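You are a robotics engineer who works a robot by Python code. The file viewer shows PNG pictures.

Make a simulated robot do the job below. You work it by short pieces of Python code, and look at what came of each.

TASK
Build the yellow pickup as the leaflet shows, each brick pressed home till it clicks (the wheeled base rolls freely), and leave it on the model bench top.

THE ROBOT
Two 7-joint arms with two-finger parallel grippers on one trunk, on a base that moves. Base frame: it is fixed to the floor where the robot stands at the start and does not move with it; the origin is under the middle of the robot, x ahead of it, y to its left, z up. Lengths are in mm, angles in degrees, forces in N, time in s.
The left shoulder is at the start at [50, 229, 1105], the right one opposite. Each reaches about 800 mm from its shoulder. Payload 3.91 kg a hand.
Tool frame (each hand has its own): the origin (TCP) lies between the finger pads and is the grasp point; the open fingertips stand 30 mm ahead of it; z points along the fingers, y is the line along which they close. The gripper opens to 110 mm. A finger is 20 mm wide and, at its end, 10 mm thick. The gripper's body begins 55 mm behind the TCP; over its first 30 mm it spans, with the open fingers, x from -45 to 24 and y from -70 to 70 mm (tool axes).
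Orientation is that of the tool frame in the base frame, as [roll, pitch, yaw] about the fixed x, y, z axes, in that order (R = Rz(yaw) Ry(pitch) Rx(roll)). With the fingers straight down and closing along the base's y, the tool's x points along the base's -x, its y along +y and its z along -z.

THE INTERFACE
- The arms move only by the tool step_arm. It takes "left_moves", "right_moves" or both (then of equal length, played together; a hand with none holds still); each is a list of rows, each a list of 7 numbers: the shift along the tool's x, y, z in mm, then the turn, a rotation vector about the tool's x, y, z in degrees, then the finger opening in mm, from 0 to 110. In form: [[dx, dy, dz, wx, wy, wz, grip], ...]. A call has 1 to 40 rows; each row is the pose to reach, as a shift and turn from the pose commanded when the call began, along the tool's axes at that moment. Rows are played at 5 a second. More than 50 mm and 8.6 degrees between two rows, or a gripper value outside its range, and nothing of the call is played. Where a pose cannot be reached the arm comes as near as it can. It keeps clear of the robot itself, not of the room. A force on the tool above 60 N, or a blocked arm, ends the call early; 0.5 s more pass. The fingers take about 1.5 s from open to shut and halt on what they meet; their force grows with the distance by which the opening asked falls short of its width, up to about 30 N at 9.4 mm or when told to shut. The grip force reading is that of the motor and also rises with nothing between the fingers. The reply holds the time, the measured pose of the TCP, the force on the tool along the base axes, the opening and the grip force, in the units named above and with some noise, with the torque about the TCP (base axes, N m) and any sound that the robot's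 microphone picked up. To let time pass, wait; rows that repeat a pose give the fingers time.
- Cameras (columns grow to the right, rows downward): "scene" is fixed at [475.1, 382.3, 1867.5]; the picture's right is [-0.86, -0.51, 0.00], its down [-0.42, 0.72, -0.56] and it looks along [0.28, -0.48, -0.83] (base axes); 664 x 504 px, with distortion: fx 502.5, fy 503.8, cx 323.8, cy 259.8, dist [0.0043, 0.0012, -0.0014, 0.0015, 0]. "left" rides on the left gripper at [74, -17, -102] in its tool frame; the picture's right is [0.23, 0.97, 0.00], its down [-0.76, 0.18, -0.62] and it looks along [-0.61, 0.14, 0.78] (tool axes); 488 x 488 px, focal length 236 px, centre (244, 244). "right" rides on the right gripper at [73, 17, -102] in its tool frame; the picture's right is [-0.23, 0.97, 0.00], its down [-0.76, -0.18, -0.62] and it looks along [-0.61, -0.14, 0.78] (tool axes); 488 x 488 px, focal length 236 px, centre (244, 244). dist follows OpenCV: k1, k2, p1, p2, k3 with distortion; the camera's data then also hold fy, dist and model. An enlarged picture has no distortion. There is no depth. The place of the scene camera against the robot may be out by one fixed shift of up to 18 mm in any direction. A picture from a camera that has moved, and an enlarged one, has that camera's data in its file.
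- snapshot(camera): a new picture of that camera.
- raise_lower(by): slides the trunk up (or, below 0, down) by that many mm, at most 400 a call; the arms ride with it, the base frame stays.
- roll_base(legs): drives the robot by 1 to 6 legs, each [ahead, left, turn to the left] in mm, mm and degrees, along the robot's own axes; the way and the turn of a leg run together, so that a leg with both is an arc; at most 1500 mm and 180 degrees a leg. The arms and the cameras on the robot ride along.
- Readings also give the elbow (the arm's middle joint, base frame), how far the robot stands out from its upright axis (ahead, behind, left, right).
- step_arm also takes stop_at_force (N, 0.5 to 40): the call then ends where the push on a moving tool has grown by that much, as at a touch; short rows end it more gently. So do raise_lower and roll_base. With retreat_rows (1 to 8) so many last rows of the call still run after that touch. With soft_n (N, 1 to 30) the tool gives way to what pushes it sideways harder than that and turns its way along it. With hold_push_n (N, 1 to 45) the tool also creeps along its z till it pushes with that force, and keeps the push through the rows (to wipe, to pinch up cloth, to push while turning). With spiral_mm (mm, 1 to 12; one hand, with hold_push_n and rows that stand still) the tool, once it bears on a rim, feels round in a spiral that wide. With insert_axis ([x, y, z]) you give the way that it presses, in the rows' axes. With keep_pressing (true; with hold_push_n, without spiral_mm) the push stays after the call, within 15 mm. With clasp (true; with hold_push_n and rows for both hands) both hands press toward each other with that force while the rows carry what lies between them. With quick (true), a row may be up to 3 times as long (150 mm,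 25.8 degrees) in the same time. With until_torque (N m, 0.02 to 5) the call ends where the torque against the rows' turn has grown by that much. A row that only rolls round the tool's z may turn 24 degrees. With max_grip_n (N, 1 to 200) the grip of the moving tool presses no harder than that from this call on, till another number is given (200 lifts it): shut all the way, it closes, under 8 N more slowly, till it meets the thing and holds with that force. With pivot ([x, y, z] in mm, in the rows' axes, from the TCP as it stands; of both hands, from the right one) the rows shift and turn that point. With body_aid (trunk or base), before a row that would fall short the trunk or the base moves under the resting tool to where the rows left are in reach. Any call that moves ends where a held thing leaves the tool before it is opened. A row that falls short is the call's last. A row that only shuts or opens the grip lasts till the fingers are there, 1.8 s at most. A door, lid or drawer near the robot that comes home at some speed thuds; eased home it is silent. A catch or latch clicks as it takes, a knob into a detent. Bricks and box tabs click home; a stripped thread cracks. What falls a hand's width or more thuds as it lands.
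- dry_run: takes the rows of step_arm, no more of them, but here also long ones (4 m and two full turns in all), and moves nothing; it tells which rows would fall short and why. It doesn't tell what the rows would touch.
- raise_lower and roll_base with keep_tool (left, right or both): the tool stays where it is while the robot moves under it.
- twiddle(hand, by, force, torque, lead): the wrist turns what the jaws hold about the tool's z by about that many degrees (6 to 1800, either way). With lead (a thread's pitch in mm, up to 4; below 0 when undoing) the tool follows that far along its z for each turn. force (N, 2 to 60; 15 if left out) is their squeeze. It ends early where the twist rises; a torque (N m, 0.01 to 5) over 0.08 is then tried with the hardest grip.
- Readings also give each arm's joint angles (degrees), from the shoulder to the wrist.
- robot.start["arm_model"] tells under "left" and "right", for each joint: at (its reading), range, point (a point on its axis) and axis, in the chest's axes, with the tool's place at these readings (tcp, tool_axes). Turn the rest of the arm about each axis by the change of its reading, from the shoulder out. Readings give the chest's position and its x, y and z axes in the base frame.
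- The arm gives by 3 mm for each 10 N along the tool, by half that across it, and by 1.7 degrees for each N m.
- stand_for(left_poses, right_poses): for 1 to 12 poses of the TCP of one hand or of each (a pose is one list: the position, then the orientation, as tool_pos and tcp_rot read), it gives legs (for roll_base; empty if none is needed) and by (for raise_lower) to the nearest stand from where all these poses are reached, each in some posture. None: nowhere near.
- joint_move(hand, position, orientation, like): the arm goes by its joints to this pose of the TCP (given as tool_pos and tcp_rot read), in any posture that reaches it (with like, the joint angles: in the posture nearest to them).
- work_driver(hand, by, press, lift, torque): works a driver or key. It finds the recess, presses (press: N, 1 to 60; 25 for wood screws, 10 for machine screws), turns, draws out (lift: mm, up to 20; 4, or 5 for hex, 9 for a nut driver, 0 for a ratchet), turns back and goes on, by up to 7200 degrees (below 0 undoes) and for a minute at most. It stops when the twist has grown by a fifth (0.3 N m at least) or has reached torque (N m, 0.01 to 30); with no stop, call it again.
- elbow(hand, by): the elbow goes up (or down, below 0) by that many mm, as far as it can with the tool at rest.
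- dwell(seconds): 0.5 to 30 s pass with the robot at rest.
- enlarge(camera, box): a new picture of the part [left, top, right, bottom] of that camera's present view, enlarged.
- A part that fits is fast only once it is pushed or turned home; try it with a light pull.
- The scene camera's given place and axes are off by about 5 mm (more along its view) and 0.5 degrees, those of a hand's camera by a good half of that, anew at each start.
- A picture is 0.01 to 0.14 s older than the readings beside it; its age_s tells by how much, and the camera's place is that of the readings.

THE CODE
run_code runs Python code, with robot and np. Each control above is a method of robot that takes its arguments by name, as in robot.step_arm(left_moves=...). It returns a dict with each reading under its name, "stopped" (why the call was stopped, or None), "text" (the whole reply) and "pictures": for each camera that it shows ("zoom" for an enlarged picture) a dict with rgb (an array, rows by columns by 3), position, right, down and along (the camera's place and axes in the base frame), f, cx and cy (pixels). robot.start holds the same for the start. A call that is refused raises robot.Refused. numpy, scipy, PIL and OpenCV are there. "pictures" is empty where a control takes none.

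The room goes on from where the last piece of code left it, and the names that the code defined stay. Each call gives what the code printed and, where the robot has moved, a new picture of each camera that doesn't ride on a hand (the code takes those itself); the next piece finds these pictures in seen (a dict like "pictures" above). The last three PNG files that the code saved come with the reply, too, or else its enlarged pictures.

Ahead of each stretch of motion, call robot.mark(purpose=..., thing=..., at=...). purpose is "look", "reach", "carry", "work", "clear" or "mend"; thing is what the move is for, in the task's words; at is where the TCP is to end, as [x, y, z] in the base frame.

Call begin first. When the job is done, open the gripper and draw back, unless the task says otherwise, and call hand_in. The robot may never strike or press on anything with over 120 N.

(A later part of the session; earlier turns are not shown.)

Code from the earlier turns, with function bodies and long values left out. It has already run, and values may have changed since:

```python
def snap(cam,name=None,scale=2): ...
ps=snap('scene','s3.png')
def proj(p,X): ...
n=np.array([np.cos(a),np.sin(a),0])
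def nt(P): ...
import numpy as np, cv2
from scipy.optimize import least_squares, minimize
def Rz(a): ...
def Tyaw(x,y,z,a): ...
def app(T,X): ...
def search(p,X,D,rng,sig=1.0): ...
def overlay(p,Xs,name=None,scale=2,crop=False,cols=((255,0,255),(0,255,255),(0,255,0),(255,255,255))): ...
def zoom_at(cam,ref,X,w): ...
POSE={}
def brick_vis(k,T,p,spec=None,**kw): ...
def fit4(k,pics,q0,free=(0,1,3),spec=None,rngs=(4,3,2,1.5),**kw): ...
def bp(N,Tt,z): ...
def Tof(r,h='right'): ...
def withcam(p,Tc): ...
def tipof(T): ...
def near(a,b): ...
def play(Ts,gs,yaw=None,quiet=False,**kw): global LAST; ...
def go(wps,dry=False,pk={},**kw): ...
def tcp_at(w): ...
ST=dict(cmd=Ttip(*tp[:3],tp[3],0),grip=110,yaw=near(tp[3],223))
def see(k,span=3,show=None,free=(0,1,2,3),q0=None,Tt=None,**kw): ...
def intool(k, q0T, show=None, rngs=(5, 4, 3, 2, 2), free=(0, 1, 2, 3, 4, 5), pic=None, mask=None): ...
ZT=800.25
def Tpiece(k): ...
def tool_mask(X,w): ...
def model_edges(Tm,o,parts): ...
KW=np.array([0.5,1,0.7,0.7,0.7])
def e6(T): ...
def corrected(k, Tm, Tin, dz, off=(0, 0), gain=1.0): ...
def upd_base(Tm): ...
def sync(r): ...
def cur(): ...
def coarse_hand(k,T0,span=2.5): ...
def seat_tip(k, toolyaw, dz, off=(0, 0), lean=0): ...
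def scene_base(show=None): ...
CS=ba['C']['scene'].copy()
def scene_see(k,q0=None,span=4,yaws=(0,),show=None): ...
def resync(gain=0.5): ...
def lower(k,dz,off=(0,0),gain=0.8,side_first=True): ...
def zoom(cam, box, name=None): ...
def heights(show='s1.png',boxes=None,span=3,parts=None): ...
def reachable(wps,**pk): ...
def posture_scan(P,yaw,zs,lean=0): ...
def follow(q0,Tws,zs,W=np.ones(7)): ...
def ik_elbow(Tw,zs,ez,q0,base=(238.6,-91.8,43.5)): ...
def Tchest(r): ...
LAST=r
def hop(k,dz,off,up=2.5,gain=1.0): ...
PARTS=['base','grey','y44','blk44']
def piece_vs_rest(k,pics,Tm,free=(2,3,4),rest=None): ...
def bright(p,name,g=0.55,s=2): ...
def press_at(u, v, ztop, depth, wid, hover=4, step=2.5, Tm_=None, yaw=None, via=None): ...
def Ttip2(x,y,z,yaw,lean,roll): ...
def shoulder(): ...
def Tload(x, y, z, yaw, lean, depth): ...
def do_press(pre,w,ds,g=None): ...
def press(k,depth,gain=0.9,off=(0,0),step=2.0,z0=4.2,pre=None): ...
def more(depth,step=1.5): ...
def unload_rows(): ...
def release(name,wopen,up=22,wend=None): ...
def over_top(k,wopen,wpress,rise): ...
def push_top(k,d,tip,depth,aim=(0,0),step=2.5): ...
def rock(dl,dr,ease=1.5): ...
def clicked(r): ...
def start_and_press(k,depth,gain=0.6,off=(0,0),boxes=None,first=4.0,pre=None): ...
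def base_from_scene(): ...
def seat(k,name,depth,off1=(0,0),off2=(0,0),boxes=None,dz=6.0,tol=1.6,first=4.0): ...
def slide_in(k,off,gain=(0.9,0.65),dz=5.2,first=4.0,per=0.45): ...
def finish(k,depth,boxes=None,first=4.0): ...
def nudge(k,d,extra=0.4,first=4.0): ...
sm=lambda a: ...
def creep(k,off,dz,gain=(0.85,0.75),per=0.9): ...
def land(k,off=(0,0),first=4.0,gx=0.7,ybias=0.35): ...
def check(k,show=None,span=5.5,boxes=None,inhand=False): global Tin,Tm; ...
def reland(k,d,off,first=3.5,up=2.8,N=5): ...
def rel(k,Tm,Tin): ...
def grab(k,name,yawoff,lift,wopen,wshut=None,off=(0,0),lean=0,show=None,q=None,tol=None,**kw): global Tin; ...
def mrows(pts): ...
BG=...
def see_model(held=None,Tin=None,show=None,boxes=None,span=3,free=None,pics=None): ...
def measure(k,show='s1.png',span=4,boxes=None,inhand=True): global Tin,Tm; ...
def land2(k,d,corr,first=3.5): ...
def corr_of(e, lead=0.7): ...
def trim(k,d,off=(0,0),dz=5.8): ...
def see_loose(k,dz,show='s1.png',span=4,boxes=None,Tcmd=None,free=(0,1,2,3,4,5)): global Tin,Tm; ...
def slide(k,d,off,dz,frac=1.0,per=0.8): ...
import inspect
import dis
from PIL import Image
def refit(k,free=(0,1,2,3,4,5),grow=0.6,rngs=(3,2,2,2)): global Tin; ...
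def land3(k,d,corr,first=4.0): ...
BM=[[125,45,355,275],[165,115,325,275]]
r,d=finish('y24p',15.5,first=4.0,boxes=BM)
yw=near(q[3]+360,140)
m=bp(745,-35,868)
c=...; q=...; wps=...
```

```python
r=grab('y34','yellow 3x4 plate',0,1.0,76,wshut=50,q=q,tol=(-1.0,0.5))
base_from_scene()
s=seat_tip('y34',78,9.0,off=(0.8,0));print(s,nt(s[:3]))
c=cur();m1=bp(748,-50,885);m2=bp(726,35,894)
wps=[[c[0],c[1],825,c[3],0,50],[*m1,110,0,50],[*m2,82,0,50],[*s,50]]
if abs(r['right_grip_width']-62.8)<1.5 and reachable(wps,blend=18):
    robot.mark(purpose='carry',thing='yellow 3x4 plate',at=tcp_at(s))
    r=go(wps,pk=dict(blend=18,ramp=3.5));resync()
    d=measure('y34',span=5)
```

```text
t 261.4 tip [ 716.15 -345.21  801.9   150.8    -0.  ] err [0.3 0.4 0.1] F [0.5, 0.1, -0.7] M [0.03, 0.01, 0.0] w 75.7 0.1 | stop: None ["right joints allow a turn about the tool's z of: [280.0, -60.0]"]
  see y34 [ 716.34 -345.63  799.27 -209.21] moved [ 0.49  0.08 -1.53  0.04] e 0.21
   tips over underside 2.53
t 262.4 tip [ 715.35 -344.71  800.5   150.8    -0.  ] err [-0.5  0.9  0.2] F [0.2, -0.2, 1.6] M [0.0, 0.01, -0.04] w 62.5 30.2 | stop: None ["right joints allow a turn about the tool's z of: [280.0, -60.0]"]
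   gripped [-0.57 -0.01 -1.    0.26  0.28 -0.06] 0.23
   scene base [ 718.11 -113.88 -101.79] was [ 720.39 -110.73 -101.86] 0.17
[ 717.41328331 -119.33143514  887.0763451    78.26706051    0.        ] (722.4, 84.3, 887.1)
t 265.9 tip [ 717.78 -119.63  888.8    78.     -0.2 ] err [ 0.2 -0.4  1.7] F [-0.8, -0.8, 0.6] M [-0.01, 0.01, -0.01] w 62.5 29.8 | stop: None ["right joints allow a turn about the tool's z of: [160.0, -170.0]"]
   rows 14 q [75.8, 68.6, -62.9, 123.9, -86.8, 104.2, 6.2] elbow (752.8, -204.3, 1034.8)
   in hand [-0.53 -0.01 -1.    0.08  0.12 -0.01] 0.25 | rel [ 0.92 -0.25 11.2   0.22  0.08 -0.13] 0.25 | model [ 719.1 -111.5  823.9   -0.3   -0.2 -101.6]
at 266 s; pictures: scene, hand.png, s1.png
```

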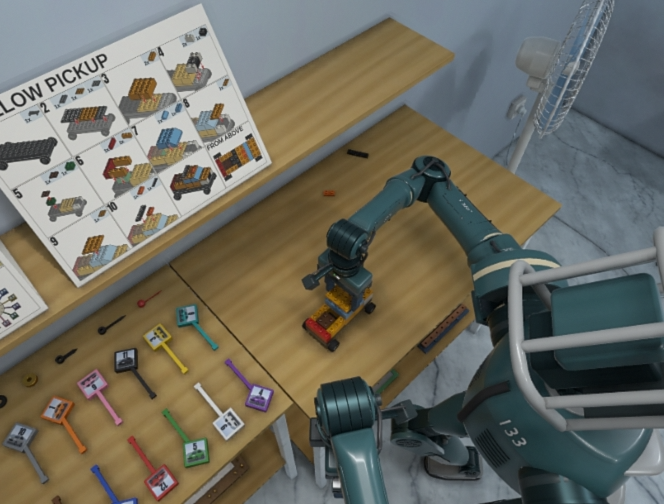

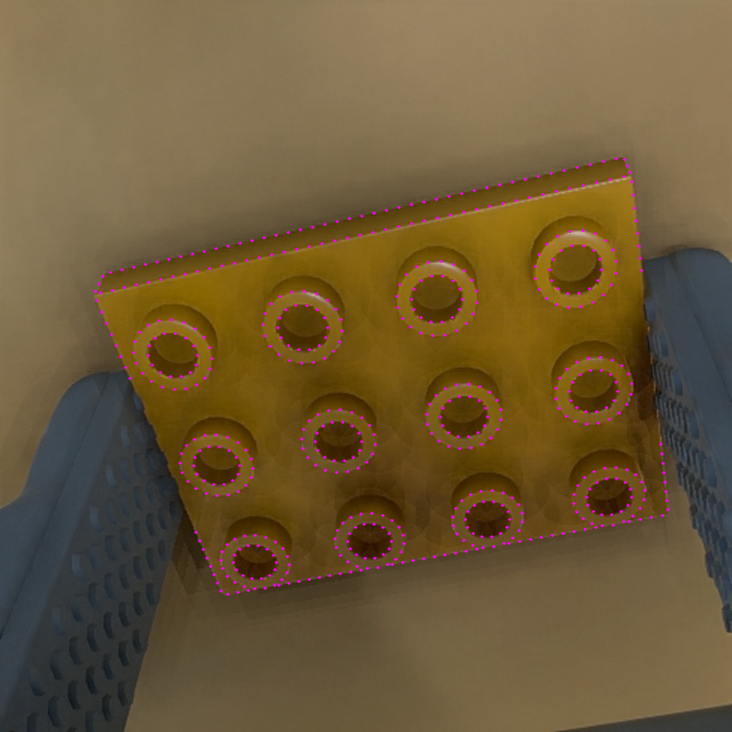

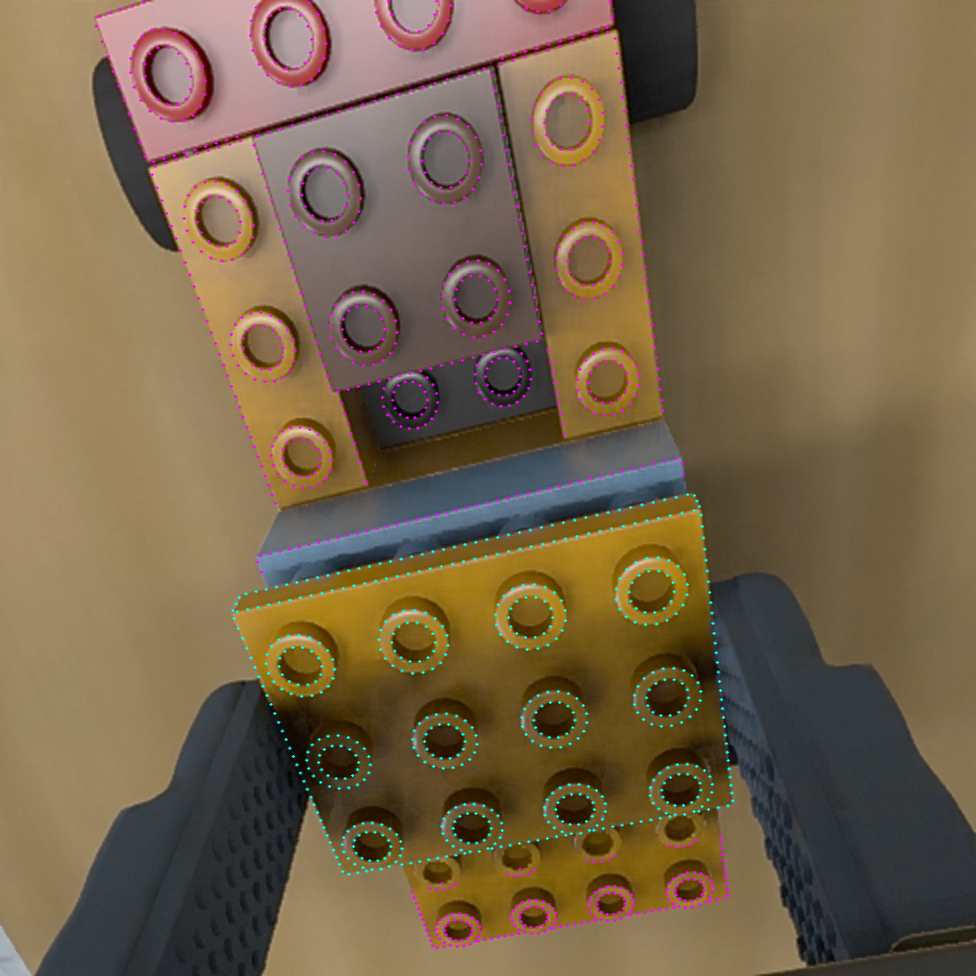

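```python
robot.mark(purpose='work',thing='yellow 3x4 plate',at=tcp_at(seat_tip('y34',78,0)))
r=slide('y34',d,(-0.15,-0.25),5.9)
d=measure('y34',span=3,inhand=False)
```

```text
t 266.6 tip [ 717.82 -118.72  883.7    78.     -0.2 ] err [-0.  -0.3  1.1] F [-0.7, -0.1, -0.3] M [-0.01, 0.01, -0.01] w 62.5 29.9 | stop: None ["right joints allow a turn about the tool's z of: [160.0, -170.0]"]
   in hand [-0.53 -0.01 -1.    0.08  0.12 -0.01] 0 | rel [ 0.19  0.65  5.99  0.12  0.08 -0.23] 0.25 | model [ 718.4 -111.   823.8   -0.2   -0.2 -101.4]
at 267 s; pictures: scene, s1.png
```

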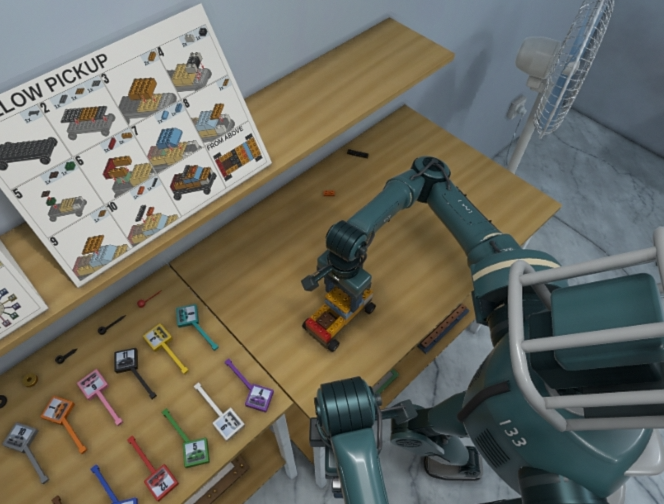

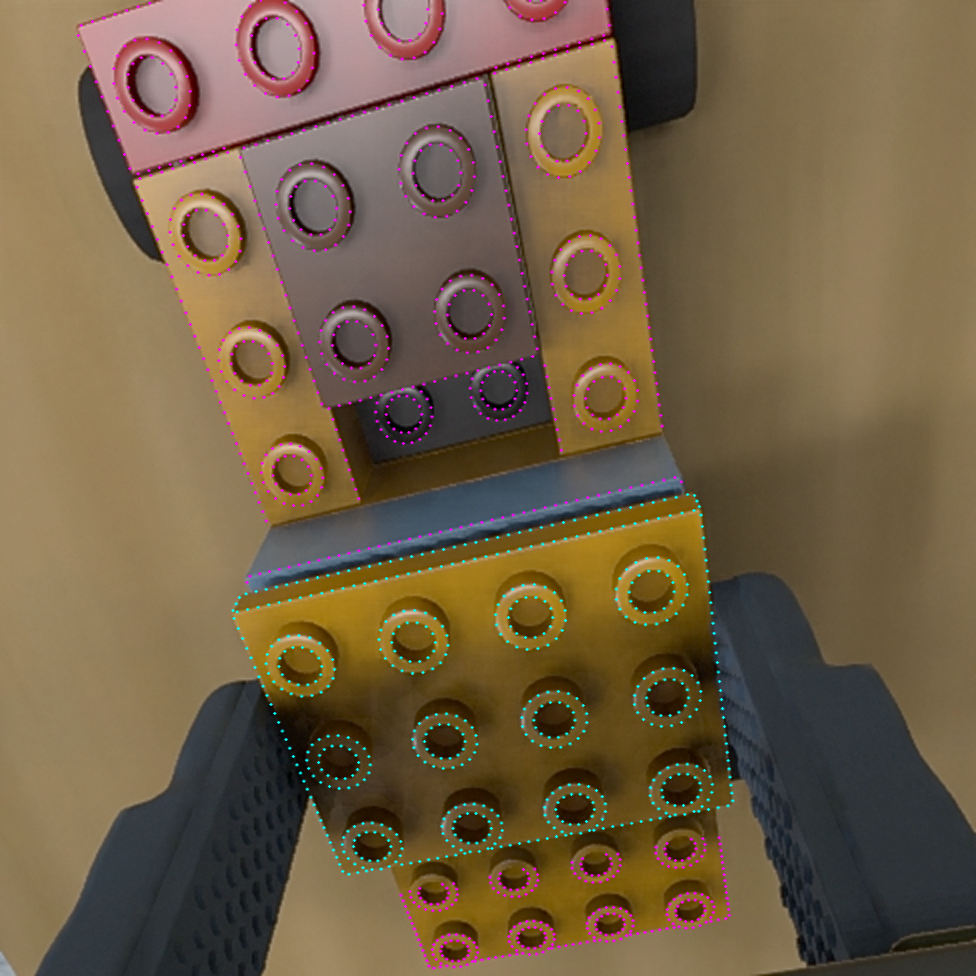

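```python
r=land3('y34',d,(-0.15,-0.35),first=5.0);d=check('y34','s1.png',boxes=BM)
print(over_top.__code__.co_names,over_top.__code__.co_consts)
dis.dis(over_top);dis.dis(push_top)
```

```text
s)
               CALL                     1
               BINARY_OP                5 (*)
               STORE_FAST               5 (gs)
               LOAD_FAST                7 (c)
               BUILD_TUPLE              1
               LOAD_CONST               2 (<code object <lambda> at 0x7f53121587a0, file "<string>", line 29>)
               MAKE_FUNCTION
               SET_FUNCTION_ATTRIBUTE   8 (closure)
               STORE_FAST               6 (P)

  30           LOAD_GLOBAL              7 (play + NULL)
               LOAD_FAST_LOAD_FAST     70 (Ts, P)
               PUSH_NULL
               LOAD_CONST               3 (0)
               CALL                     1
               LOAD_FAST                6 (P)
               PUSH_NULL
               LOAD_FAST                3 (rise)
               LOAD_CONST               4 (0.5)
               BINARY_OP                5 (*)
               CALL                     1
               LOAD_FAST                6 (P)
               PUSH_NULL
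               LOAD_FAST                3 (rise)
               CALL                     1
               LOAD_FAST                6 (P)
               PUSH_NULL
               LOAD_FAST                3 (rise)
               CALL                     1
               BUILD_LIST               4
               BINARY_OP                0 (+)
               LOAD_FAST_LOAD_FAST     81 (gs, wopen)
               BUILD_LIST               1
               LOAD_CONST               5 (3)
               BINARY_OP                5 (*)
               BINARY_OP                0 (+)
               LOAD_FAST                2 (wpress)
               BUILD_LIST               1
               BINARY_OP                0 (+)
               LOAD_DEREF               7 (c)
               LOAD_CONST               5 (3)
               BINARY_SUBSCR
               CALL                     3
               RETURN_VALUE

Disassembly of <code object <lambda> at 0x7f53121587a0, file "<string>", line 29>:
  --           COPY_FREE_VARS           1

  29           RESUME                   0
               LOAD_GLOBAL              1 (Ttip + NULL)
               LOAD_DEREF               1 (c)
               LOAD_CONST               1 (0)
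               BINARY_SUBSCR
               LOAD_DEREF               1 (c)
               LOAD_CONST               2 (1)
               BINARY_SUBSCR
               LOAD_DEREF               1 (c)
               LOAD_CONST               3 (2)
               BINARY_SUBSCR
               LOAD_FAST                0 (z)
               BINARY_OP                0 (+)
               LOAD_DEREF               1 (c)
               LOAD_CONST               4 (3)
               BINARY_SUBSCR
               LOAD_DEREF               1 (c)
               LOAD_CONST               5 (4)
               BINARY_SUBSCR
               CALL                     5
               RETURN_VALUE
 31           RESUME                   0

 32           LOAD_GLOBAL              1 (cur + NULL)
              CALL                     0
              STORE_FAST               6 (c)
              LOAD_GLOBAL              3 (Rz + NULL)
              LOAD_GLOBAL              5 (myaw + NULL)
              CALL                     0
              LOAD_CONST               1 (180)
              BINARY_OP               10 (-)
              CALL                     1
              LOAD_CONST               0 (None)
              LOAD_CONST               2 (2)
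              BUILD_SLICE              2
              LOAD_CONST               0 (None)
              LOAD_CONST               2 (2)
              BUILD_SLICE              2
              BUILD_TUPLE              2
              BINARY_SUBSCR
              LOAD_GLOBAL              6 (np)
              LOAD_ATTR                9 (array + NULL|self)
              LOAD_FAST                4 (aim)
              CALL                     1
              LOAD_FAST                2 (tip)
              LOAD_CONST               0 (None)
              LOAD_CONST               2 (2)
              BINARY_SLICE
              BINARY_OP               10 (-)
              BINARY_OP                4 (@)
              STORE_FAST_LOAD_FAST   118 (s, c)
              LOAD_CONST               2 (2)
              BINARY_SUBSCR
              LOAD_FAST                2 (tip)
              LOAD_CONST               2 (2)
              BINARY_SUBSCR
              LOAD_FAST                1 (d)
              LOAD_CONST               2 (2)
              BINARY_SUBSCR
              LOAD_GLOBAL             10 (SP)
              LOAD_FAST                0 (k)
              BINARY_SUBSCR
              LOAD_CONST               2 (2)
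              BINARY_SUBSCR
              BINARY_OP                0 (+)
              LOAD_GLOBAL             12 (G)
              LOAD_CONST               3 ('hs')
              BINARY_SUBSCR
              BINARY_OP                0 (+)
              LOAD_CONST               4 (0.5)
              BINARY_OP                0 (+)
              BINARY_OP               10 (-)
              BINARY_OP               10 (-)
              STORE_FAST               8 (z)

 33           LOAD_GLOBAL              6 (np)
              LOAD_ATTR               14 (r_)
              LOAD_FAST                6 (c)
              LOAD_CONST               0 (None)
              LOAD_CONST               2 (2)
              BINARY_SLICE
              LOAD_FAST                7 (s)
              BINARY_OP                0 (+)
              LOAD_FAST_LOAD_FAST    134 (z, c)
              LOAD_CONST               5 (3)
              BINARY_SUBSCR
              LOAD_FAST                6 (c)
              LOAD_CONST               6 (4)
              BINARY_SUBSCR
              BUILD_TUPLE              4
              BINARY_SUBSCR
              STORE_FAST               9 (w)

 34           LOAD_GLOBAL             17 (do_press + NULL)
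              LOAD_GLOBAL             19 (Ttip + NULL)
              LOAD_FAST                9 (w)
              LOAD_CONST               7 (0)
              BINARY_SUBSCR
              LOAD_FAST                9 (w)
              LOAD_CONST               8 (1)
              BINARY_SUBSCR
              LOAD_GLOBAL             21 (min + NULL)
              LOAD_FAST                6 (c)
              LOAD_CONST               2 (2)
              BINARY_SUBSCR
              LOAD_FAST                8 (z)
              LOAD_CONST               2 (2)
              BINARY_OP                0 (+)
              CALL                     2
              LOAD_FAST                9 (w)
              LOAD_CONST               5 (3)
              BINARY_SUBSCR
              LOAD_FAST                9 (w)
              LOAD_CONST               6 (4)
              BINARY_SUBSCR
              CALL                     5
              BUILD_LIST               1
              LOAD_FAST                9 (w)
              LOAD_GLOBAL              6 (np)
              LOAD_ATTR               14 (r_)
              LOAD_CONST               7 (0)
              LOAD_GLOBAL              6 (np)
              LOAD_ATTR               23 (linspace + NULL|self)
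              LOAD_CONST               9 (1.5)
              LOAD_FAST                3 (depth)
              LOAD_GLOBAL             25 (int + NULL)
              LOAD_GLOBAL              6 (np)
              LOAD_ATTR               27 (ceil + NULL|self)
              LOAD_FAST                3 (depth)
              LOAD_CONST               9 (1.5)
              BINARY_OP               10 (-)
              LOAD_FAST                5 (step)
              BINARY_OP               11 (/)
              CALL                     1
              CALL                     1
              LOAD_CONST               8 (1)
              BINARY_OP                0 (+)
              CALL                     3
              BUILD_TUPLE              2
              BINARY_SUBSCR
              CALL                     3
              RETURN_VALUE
at 268 s; pictures: scene, s1.png
```

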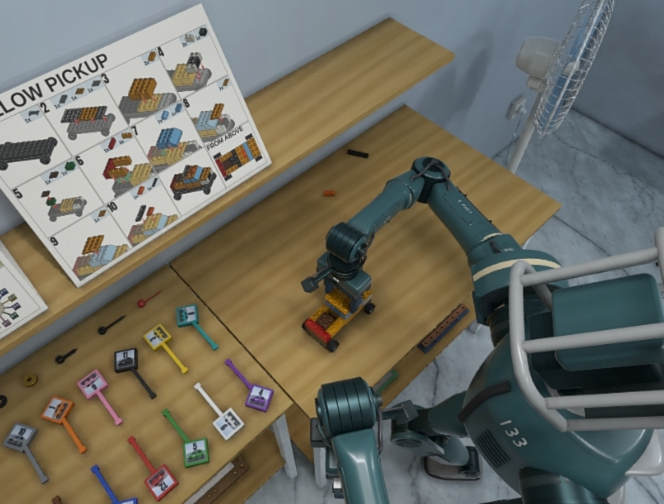

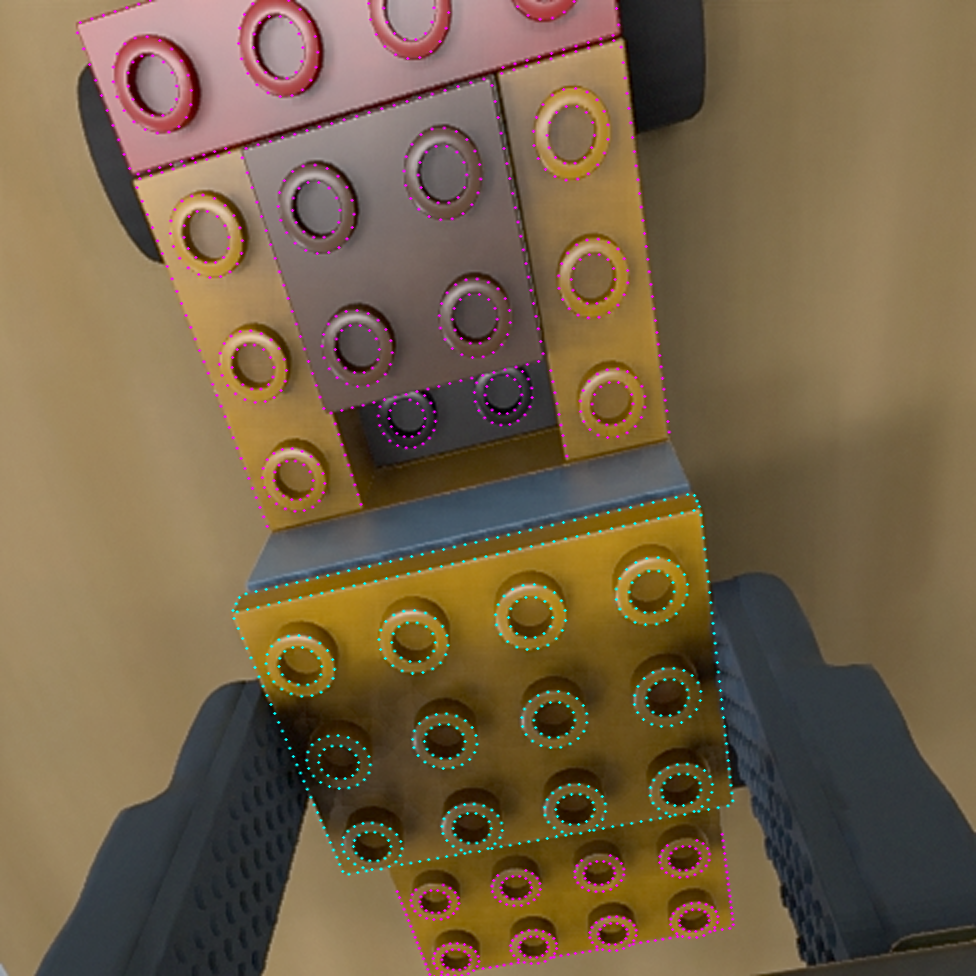

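```python
print(d.round(2),LAST['right_wrist_force'],LAST['heard'],ST['press'])
```

```text
Traceback (most recent call last):
  File "code141", line 1, in <module>
    print(d.round(2),LAST['right_wrist_force'],LAST['heard'],ST['press'])
                                               ~~~~^^^^^^^^^
KeyError: 'heard'
at 268 s; pictures: none, as the robot has not moved
```

```python
print(d.round(2),LAST['right_wrist_force'],ST['press'])
```

```text
[ 0.    0.12  3.26  0.02 -0.02 -0.02] [0.2, -0.6, 13.6] (array([ 717.40558768, -118.25447536,  880.84390626,   78.48444353,    0.        ]), 5.0)
at 268 s; pictures: none, as the robot has not moved
```

```python
r=over_top('y34',70,38,13.5)
d,tip=see_loose('y34',3.3)
```

```text
t 270.2 tip [ 717.36 -118.56  894.     78.3    -0.1 ] err [-0.1 -0.3 -0.4] F [-0.5, 0.2, -0.4] M [0.01, 0.03, 0.0] w 37.9 0.2 | stop: None ["right joints allow a turn about the tool's z of: [160.0, -170.0]"]
   rel [ 0.    0.13  3.35 -0.02  0.27 -0.07] 0.22 0.27 tips from seat [ 0.92  0.01 17.54]
at 270 s; pictures: scene, s1.png
```

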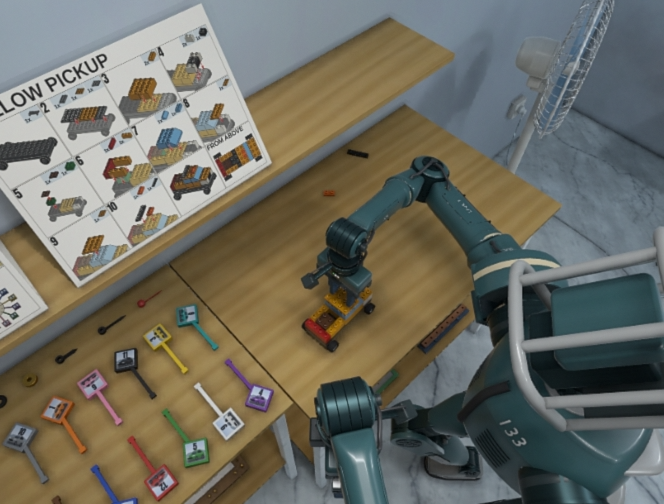

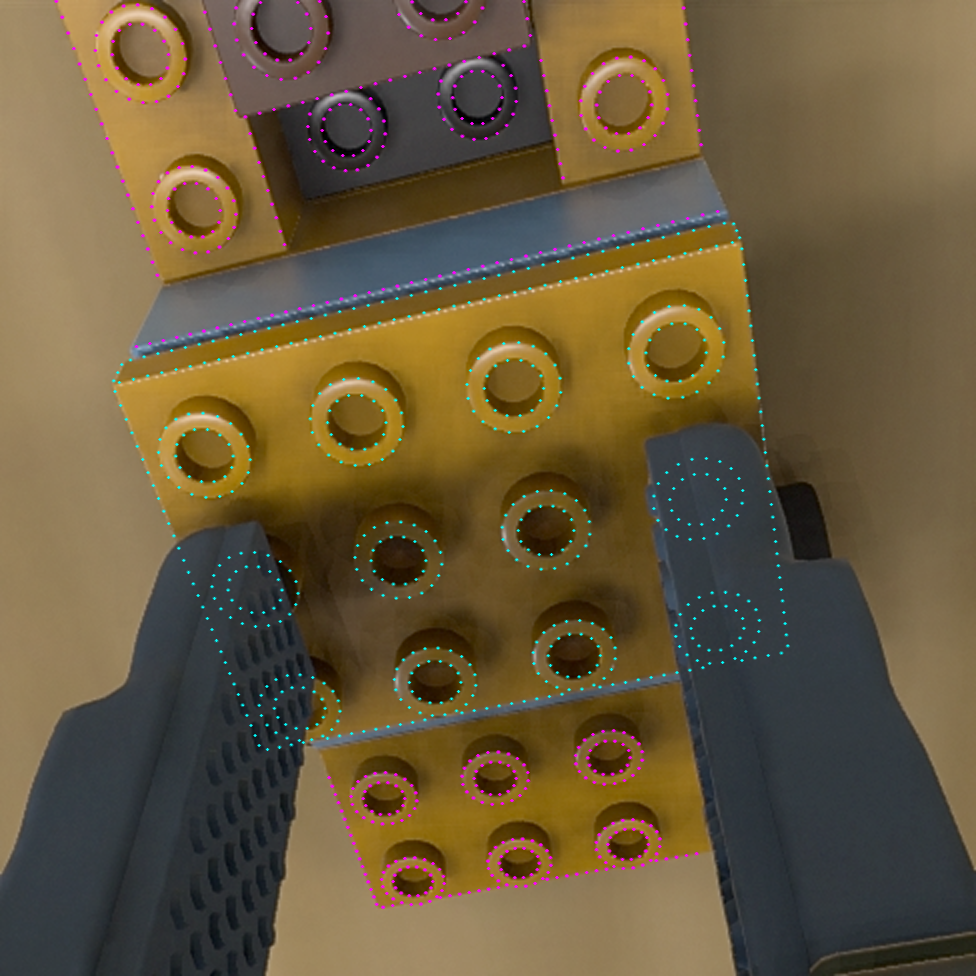

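```python
r=push_top('y34',d,tip,19.0,aim=(0.3,0))
d,tip=see_loose('y34',0.0,Tcmd=Tof(LAST))
```

```text
t 272.5 tip [ 718.28 -115.04  887.6    78.3    -0.3 ] err [ 0.3  2.3 15.8] F [-1.1, -0.5, 33.5] M [-0.12, -0.16, 0.07] w 37.9 0.0 | stop: None ["right joints allow a turn about the tool's z of: [160.0, -170.0]", 'heard: click']
   rel [ 0.09  0.07 -0.04 -0.31 -0.02 -0.2 ] 0.29 0.26 tips from seat [-0.71  0.44 10.79]
at 273 s; pictures: scene, s1.png
```

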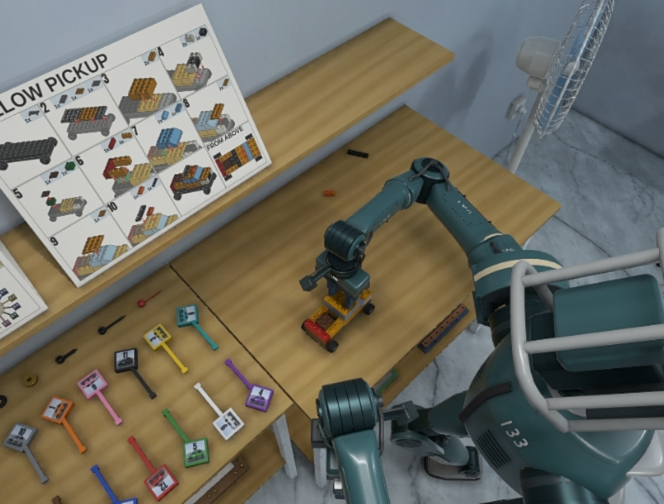

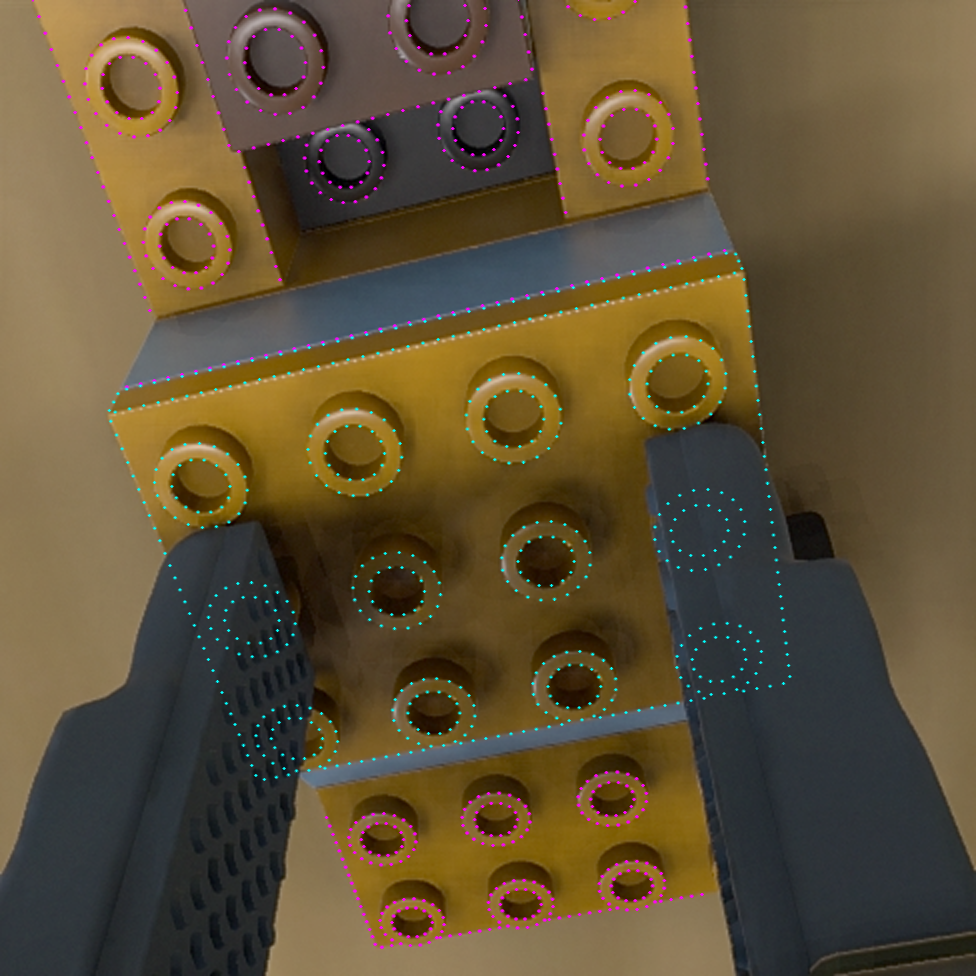

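```python
PARTS.append('y34')
for k in ['blk14','orange']:
    q,e,s=scene_see(k);print(k,q.round(1),round(s,1),nt(q[:3]))
q=POSE['blk14']
p=withcam(zoom_at('scene',withcam(ps,CS),bp(1100,-331,ZT),170),CS)
from scipy.ndimage import map_coordinates
img=p['rgb'].astype(float)
for tt in (-380,-350,-320,-290,-260):
    ns=np.arange(1110,1145,0.25);uv=proj(p,np.array([bp(a,tt,ZT) for a in ns]))
    col=np.array([map_coordinates(img[:,:,c],[uv[:,1],uv[:,0]],order=1) for c in range(3)]).T
    g=np.gradient(col[:,2]-col[:,0]);print(tt,ns[np.argmax(g)],col[::20].round(0).tolist())
overlay(p,[np.array([bp(1127,a,ZT) for a in range(-400,-260,4)])],'s1.png',scale=1.5)
z=robot.enlarge(camera='scene',box=[108,175,188,245])['pictures']['zoom']
Image.fromarray(z['rgb']).save('l7.png')
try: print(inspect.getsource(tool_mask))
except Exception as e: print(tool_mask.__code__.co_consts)
```

```text
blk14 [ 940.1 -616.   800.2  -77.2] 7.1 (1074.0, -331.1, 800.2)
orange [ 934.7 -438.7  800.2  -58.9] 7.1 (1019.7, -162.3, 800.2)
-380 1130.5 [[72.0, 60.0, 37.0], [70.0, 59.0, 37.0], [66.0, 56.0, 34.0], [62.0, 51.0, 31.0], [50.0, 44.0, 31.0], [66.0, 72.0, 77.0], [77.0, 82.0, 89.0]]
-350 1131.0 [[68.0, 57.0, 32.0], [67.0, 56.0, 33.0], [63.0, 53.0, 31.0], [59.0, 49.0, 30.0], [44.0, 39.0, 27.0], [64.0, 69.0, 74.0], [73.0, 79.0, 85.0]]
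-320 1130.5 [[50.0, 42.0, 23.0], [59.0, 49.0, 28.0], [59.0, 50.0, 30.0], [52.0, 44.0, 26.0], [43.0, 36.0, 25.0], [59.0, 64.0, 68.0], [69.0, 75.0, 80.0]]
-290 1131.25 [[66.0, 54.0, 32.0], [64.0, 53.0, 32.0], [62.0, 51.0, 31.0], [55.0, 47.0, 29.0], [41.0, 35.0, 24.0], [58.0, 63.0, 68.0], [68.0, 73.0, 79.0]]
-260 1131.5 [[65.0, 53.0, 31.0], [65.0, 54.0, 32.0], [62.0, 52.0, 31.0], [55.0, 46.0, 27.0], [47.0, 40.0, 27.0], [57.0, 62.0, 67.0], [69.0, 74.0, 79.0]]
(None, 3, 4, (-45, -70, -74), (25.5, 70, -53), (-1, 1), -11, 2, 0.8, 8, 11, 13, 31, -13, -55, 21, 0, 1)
at 273 s; pictures: s1.png, l7.png
```

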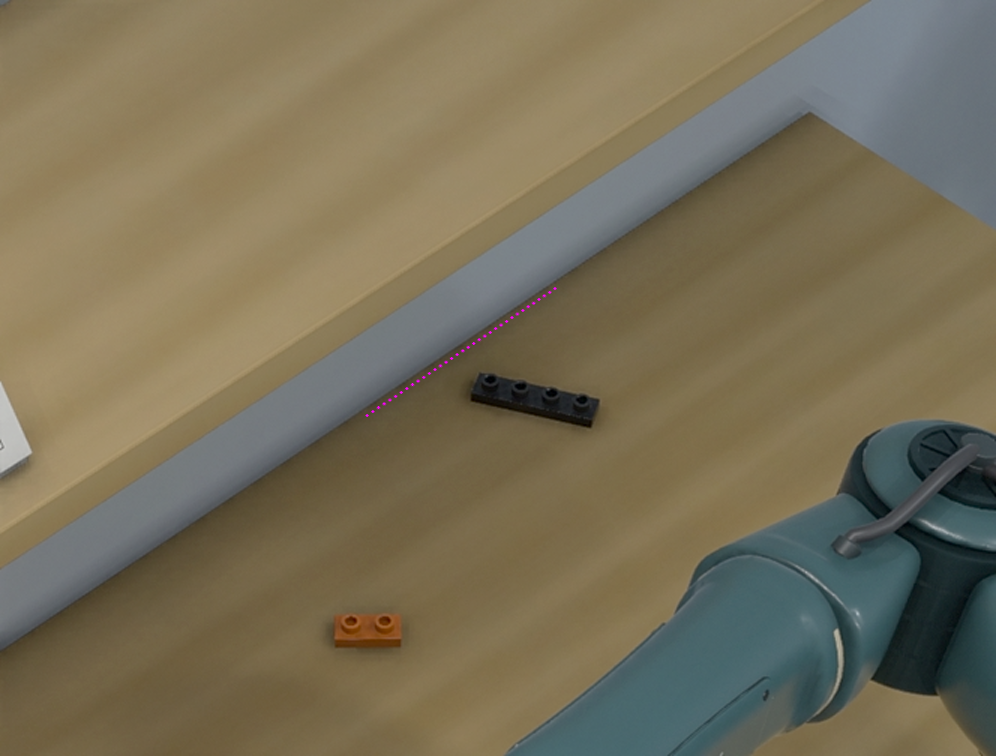

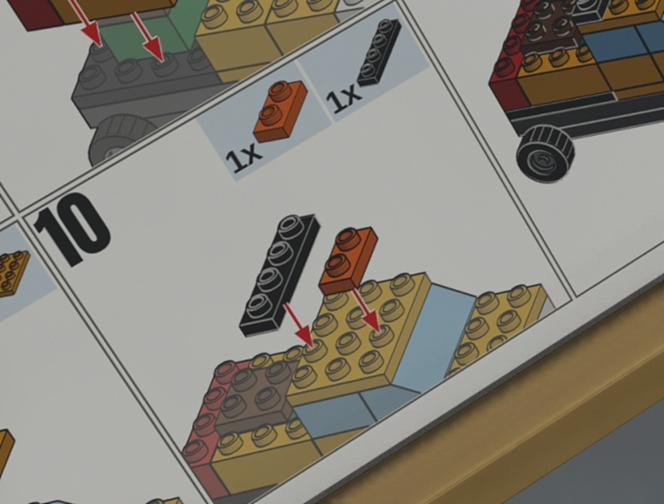

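```python
c=cur();q=POSE['blk14'];yw=near(q[3],-60)
for L in (20,23,26,30):
    xy=q[:2]+Rz(yw)[:2,:2]@np.array([6,0]);h=xy-6*n[:2]
    wps=[[c[0],c[1],902,c[3],0,45],[*bp(790,-10,895),48,-5,55],[*bp(878,-125,836),0,-15,71],[*bp(1000,-265,828),-55,-L,71],[h[0],h[1],ZT+27,yw,-L,71],[xy[0],xy[1],ZT+5,yw,-L,71]]
    print(L,reachable(wps,blend=22))
```

```text
20 True
23 True
26 True
30 True
at 273 s; pictures: scene
```

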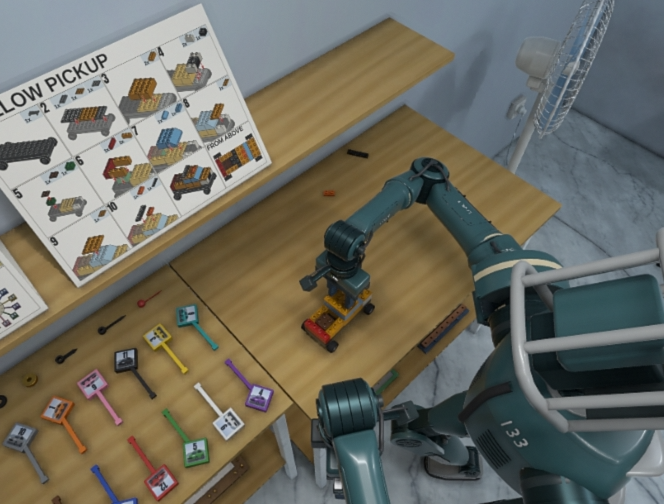

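```python
L=26;q=POSE['blk14'];yw=near(q[3],-60)
release('yellow 3x4 plate',38,up=12,wend=42)
c=cur();xy=q[:2]+Rz(yw)[:2,:2]@np.array([6,0]);h=xy-8*n[:2]
wps=[[*bp(785,0,899),50,-5,55],[*bp(878,-125,836),0,-15,71],[*bp(1000,-265,828),-55,-L,71],[h[0],h[1],ZT+25,yw,-L,71]]
if reachable(wps,blend=22):
    robot.mark(purpose='reach',thing='black 1x4 plate',at=tcp_at([xy[0],xy[1],ZT+5,yw,-L]))
    r=go(wps,pk=dict(blend=22,ramp=3));resync()
    q,p=see('blk14',show='s1.png',span=5)
    pic=snap('right','r.png')
```

```text
t 273.9 tip [ 719.04 -118.79  896.9    78.3    -0.4 ] err [ 1.5 -1.4  0.1] F [-0.1, -1.2, 0.5] M [-0.01, 0.0, 0.0] w 41.7 0.0 | stop: None ["right joints allow a turn about the tool's z of: [160.0, -170.0]"]
t 278.9 tip [ 934.85 -616.94  823.79  -77.56  -25.8 ] err [ 1.2  2.6 -1.4] F [0.2, -0.9, 0.0] M [0.0, 0.01, 0.01] w 70.6 0.2 | stop: None ["right joints allow a turn about the tool's z of: [100.0, -240.0]"]
   rows 23 q [68.6, 81.9, -70.4, 43.9, -115.4, 77.9, 72.1] elbow (723.7, -271.8, 1038.2)
  see blk14 [ 941.76 -616.15  802.16  -77.03] moved [ 1.71 -0.19  1.93  0.21] e 0.45
at 279 s; pictures: scene, s1.png, r.png
```

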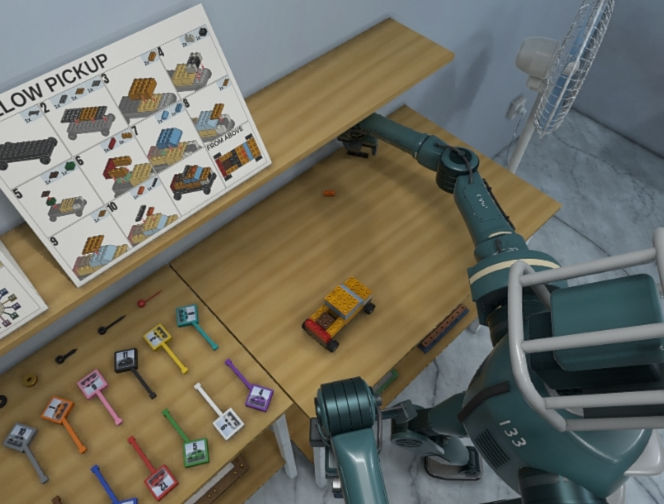

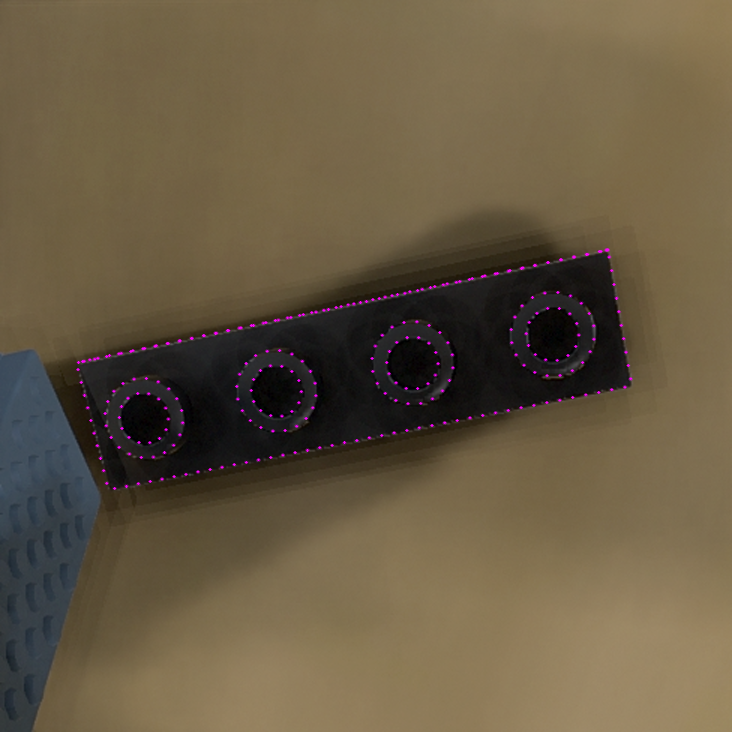

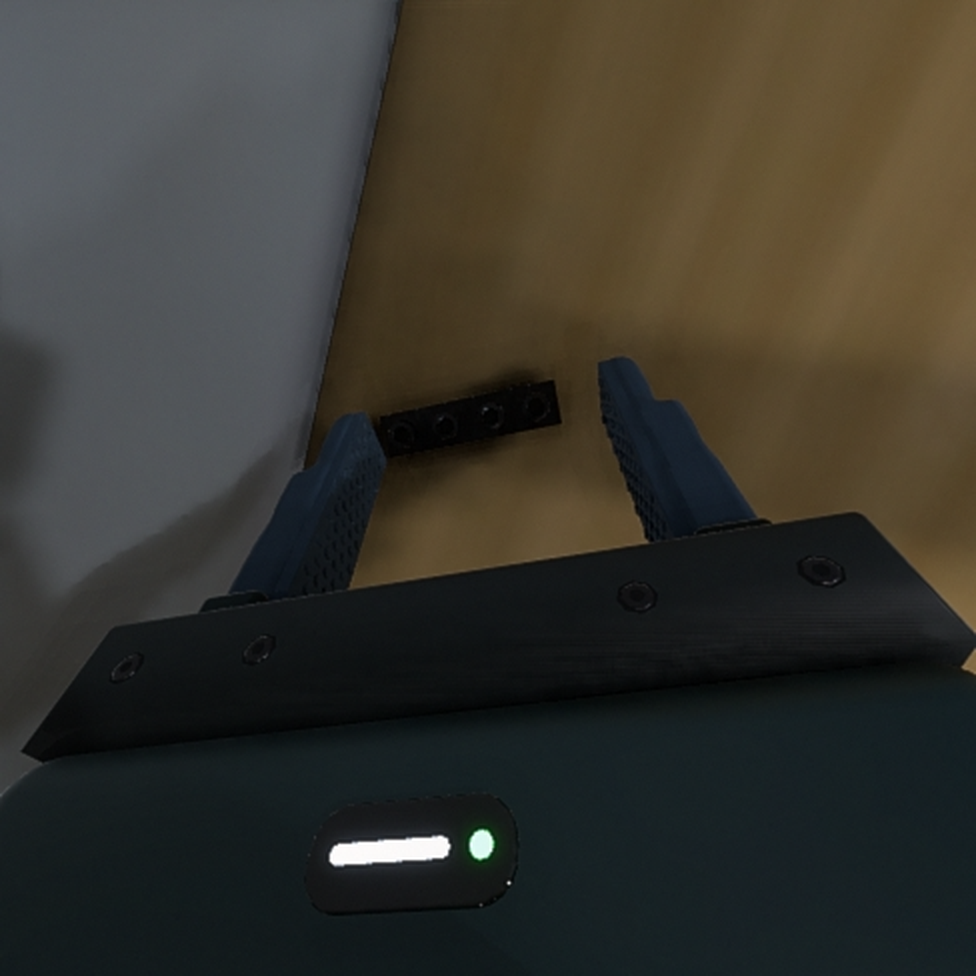

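```python
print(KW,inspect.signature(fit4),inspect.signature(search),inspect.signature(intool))
def fit_kinds(k,p,q,kinds,rng=3):
    q=np.array(q,float)
    for it in range(3):
        P,D,K=brick_vis(k,Tyaw(*q),p);m=np.isin(K,kinds);P,D,K=P[m],D[m],K[m]
        uv,N,wt=search(p,app(Tyaw(*q),P),D@Rz(q[3]).T,rng)
        s=least_squares(lambda x:wt*((proj(p,app(Tyaw(*x),P))-uv)*N).sum(1),q,loss='cauchy',f_scale=0.5);q=s.x
    return q,np.sqrt(np.mean(np.minimum(s.fun**2,1))),len(P)
P,D,K=brick_vis('blk14',Tyaw(*q),p);print(np.unique(K,return_counts=True))
for kinds in [[x] for x in np.unique(K)]:
    print(kinds,[np.round(x,2) for x in fit_kinds('blk14',p,q,kinds)])
bright(p,'s1.png')
print(cur(),tipof(Tof(LAST)))
```

```text
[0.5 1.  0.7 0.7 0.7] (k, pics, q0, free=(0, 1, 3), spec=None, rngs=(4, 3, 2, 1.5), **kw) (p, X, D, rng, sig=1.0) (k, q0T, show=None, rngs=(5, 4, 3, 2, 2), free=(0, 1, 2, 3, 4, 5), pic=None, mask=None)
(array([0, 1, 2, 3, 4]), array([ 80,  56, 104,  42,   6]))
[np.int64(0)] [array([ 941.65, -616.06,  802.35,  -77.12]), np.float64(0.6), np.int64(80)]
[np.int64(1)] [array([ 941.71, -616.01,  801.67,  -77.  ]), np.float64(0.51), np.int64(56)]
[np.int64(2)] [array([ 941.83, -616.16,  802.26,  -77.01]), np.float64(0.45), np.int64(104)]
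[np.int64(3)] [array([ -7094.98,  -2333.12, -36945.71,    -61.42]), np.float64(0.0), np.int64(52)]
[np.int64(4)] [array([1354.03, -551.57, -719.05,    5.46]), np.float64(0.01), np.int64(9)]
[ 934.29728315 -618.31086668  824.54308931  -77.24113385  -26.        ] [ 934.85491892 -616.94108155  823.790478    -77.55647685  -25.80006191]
at 279 s; pictures: s1.png
```

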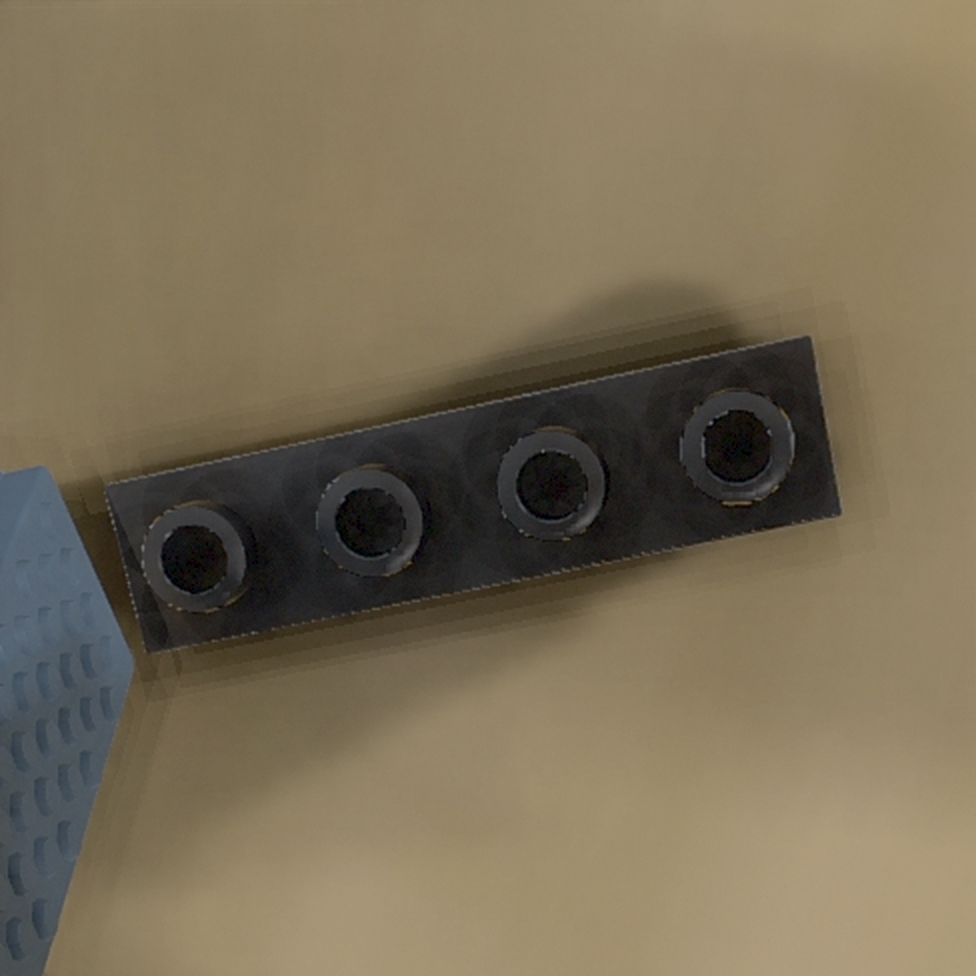

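```python
r=grab('blk14','black 1x4 plate',0,5.6,71,wshut=50,q=q,off=(6,-0.5),lean=-L,tol=(-0.9,0.5))
```

```text
t 280.1 tip [ 942.14 -623.47  807.21  -77.41  -25.9 ] err [-0.5 -1.4 -0.5] F [0.8, -0.1, 0.1] M [0.0, -0.05, 0.0] w 70.6 0.1 | stop: None ["right joints allow a turn about the tool's z of: [100.0, -240.0]"]
  see blk14 [ 942.08 -615.23  799.81  -76.94] moved [ 0.33  0.92 -2.35  0.08] e 0.43
   tips over underside 7.95
t 281.1 tip [ 939.86 -621.69  806.59  -76.81  -25.8 ] err [-2.9  0.3  1.2] F [-0.1, -0.3, -0.2] M [0.0, -0.02, 0.0] w 62.7 29.9 | stop: None ["right joints allow a turn about the tool's z of: [100.0, -240.0]"]
   gripped [-8.34  0.06 -2.89  0.14 24.84 -0.1 ] 0.32
at 281 s; pictures: scene, hand.png
```

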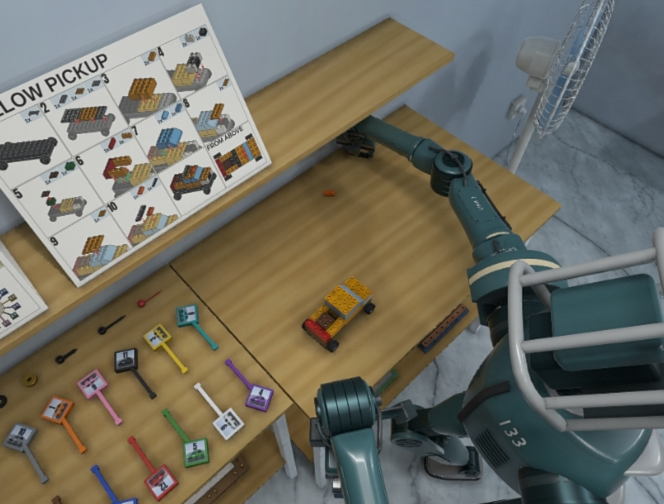

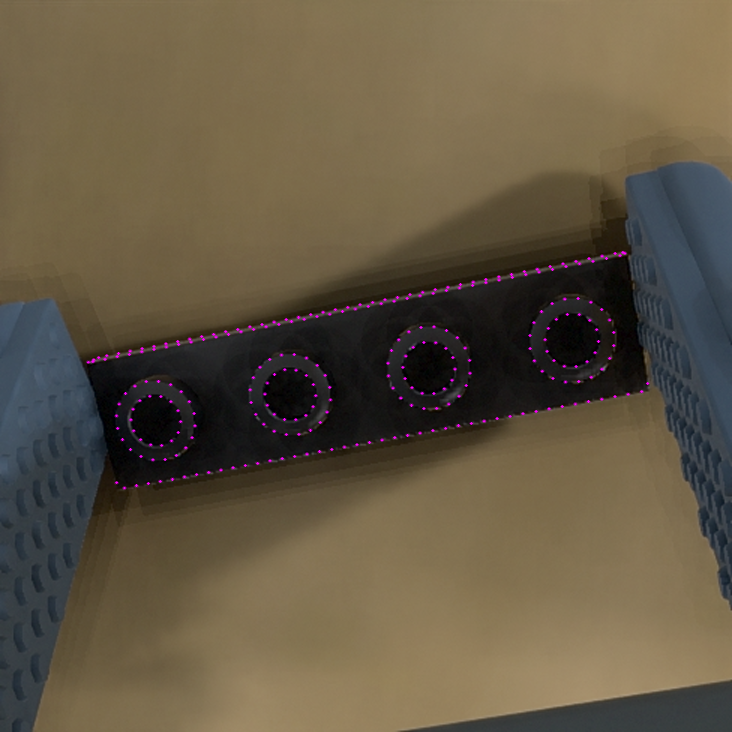

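```python
base_from_scene()
s=seat_tip('blk14',78,9.0,off=(0.8,0),lean=-25.3);print(s,nt(s[:3]))
c=cur();c1=c[:2]-5*n[:2]
wps=[[c1[0],c1[1],822,c[3],-L,50],[*bp(1000,-265,830),-55,-L,50],[*bp(878,-125,842),0,-L,50],[*bp(785,-10,903),48,-L,50],[*bp(724,62,908),75,-25.5,50],[*s,50]]
if reachable(wps,blend=18):
    robot.mark(purpose='carry',thing='black 1x4 plate',at=tcp_at(s))
    r=go(wps,pk=dict(blend=18,ramp=3.5));resync()
    d=measure('blk14',span=5,boxes=BG)
```

```text
scene base [ 718.58 -112.3  -101.68] was [ 719.32 -107.81 -101.63] 0.17
[722.36791176 -96.48728805 898.64884668  78.41247461 -25.3       ] (720.8, 107.6, 898.6)
t 286.4 tip [722.41 -95.7  899.6   78.3  -25.4 ] err [0.  0.7 0.9] F [-0.3, 0.2, 0.0] M [-0.02, -0.02, 0.01] w 62.6 29.7 | stop: None ["right joints allow a turn about the tool's z of: [170.0, -160.0]"]
   rows 24 q [69.7, 84.8, -58.8, 130.5, -83.1, 74.1, -2.8] elbow (712.9, -282.7, 1044.9)
   in hand [-7.59 -0.42 -1.16 -1.81 27.6   0.18] 0.42 | rel [ 0.33 -0.6  11.38  1.88 -2.2  -0.04] 0.31 | model [ 720.4 -109.8  825.3   -0.    -0.1 -101.4]
at 286 s; pictures: scene, s1.png
```

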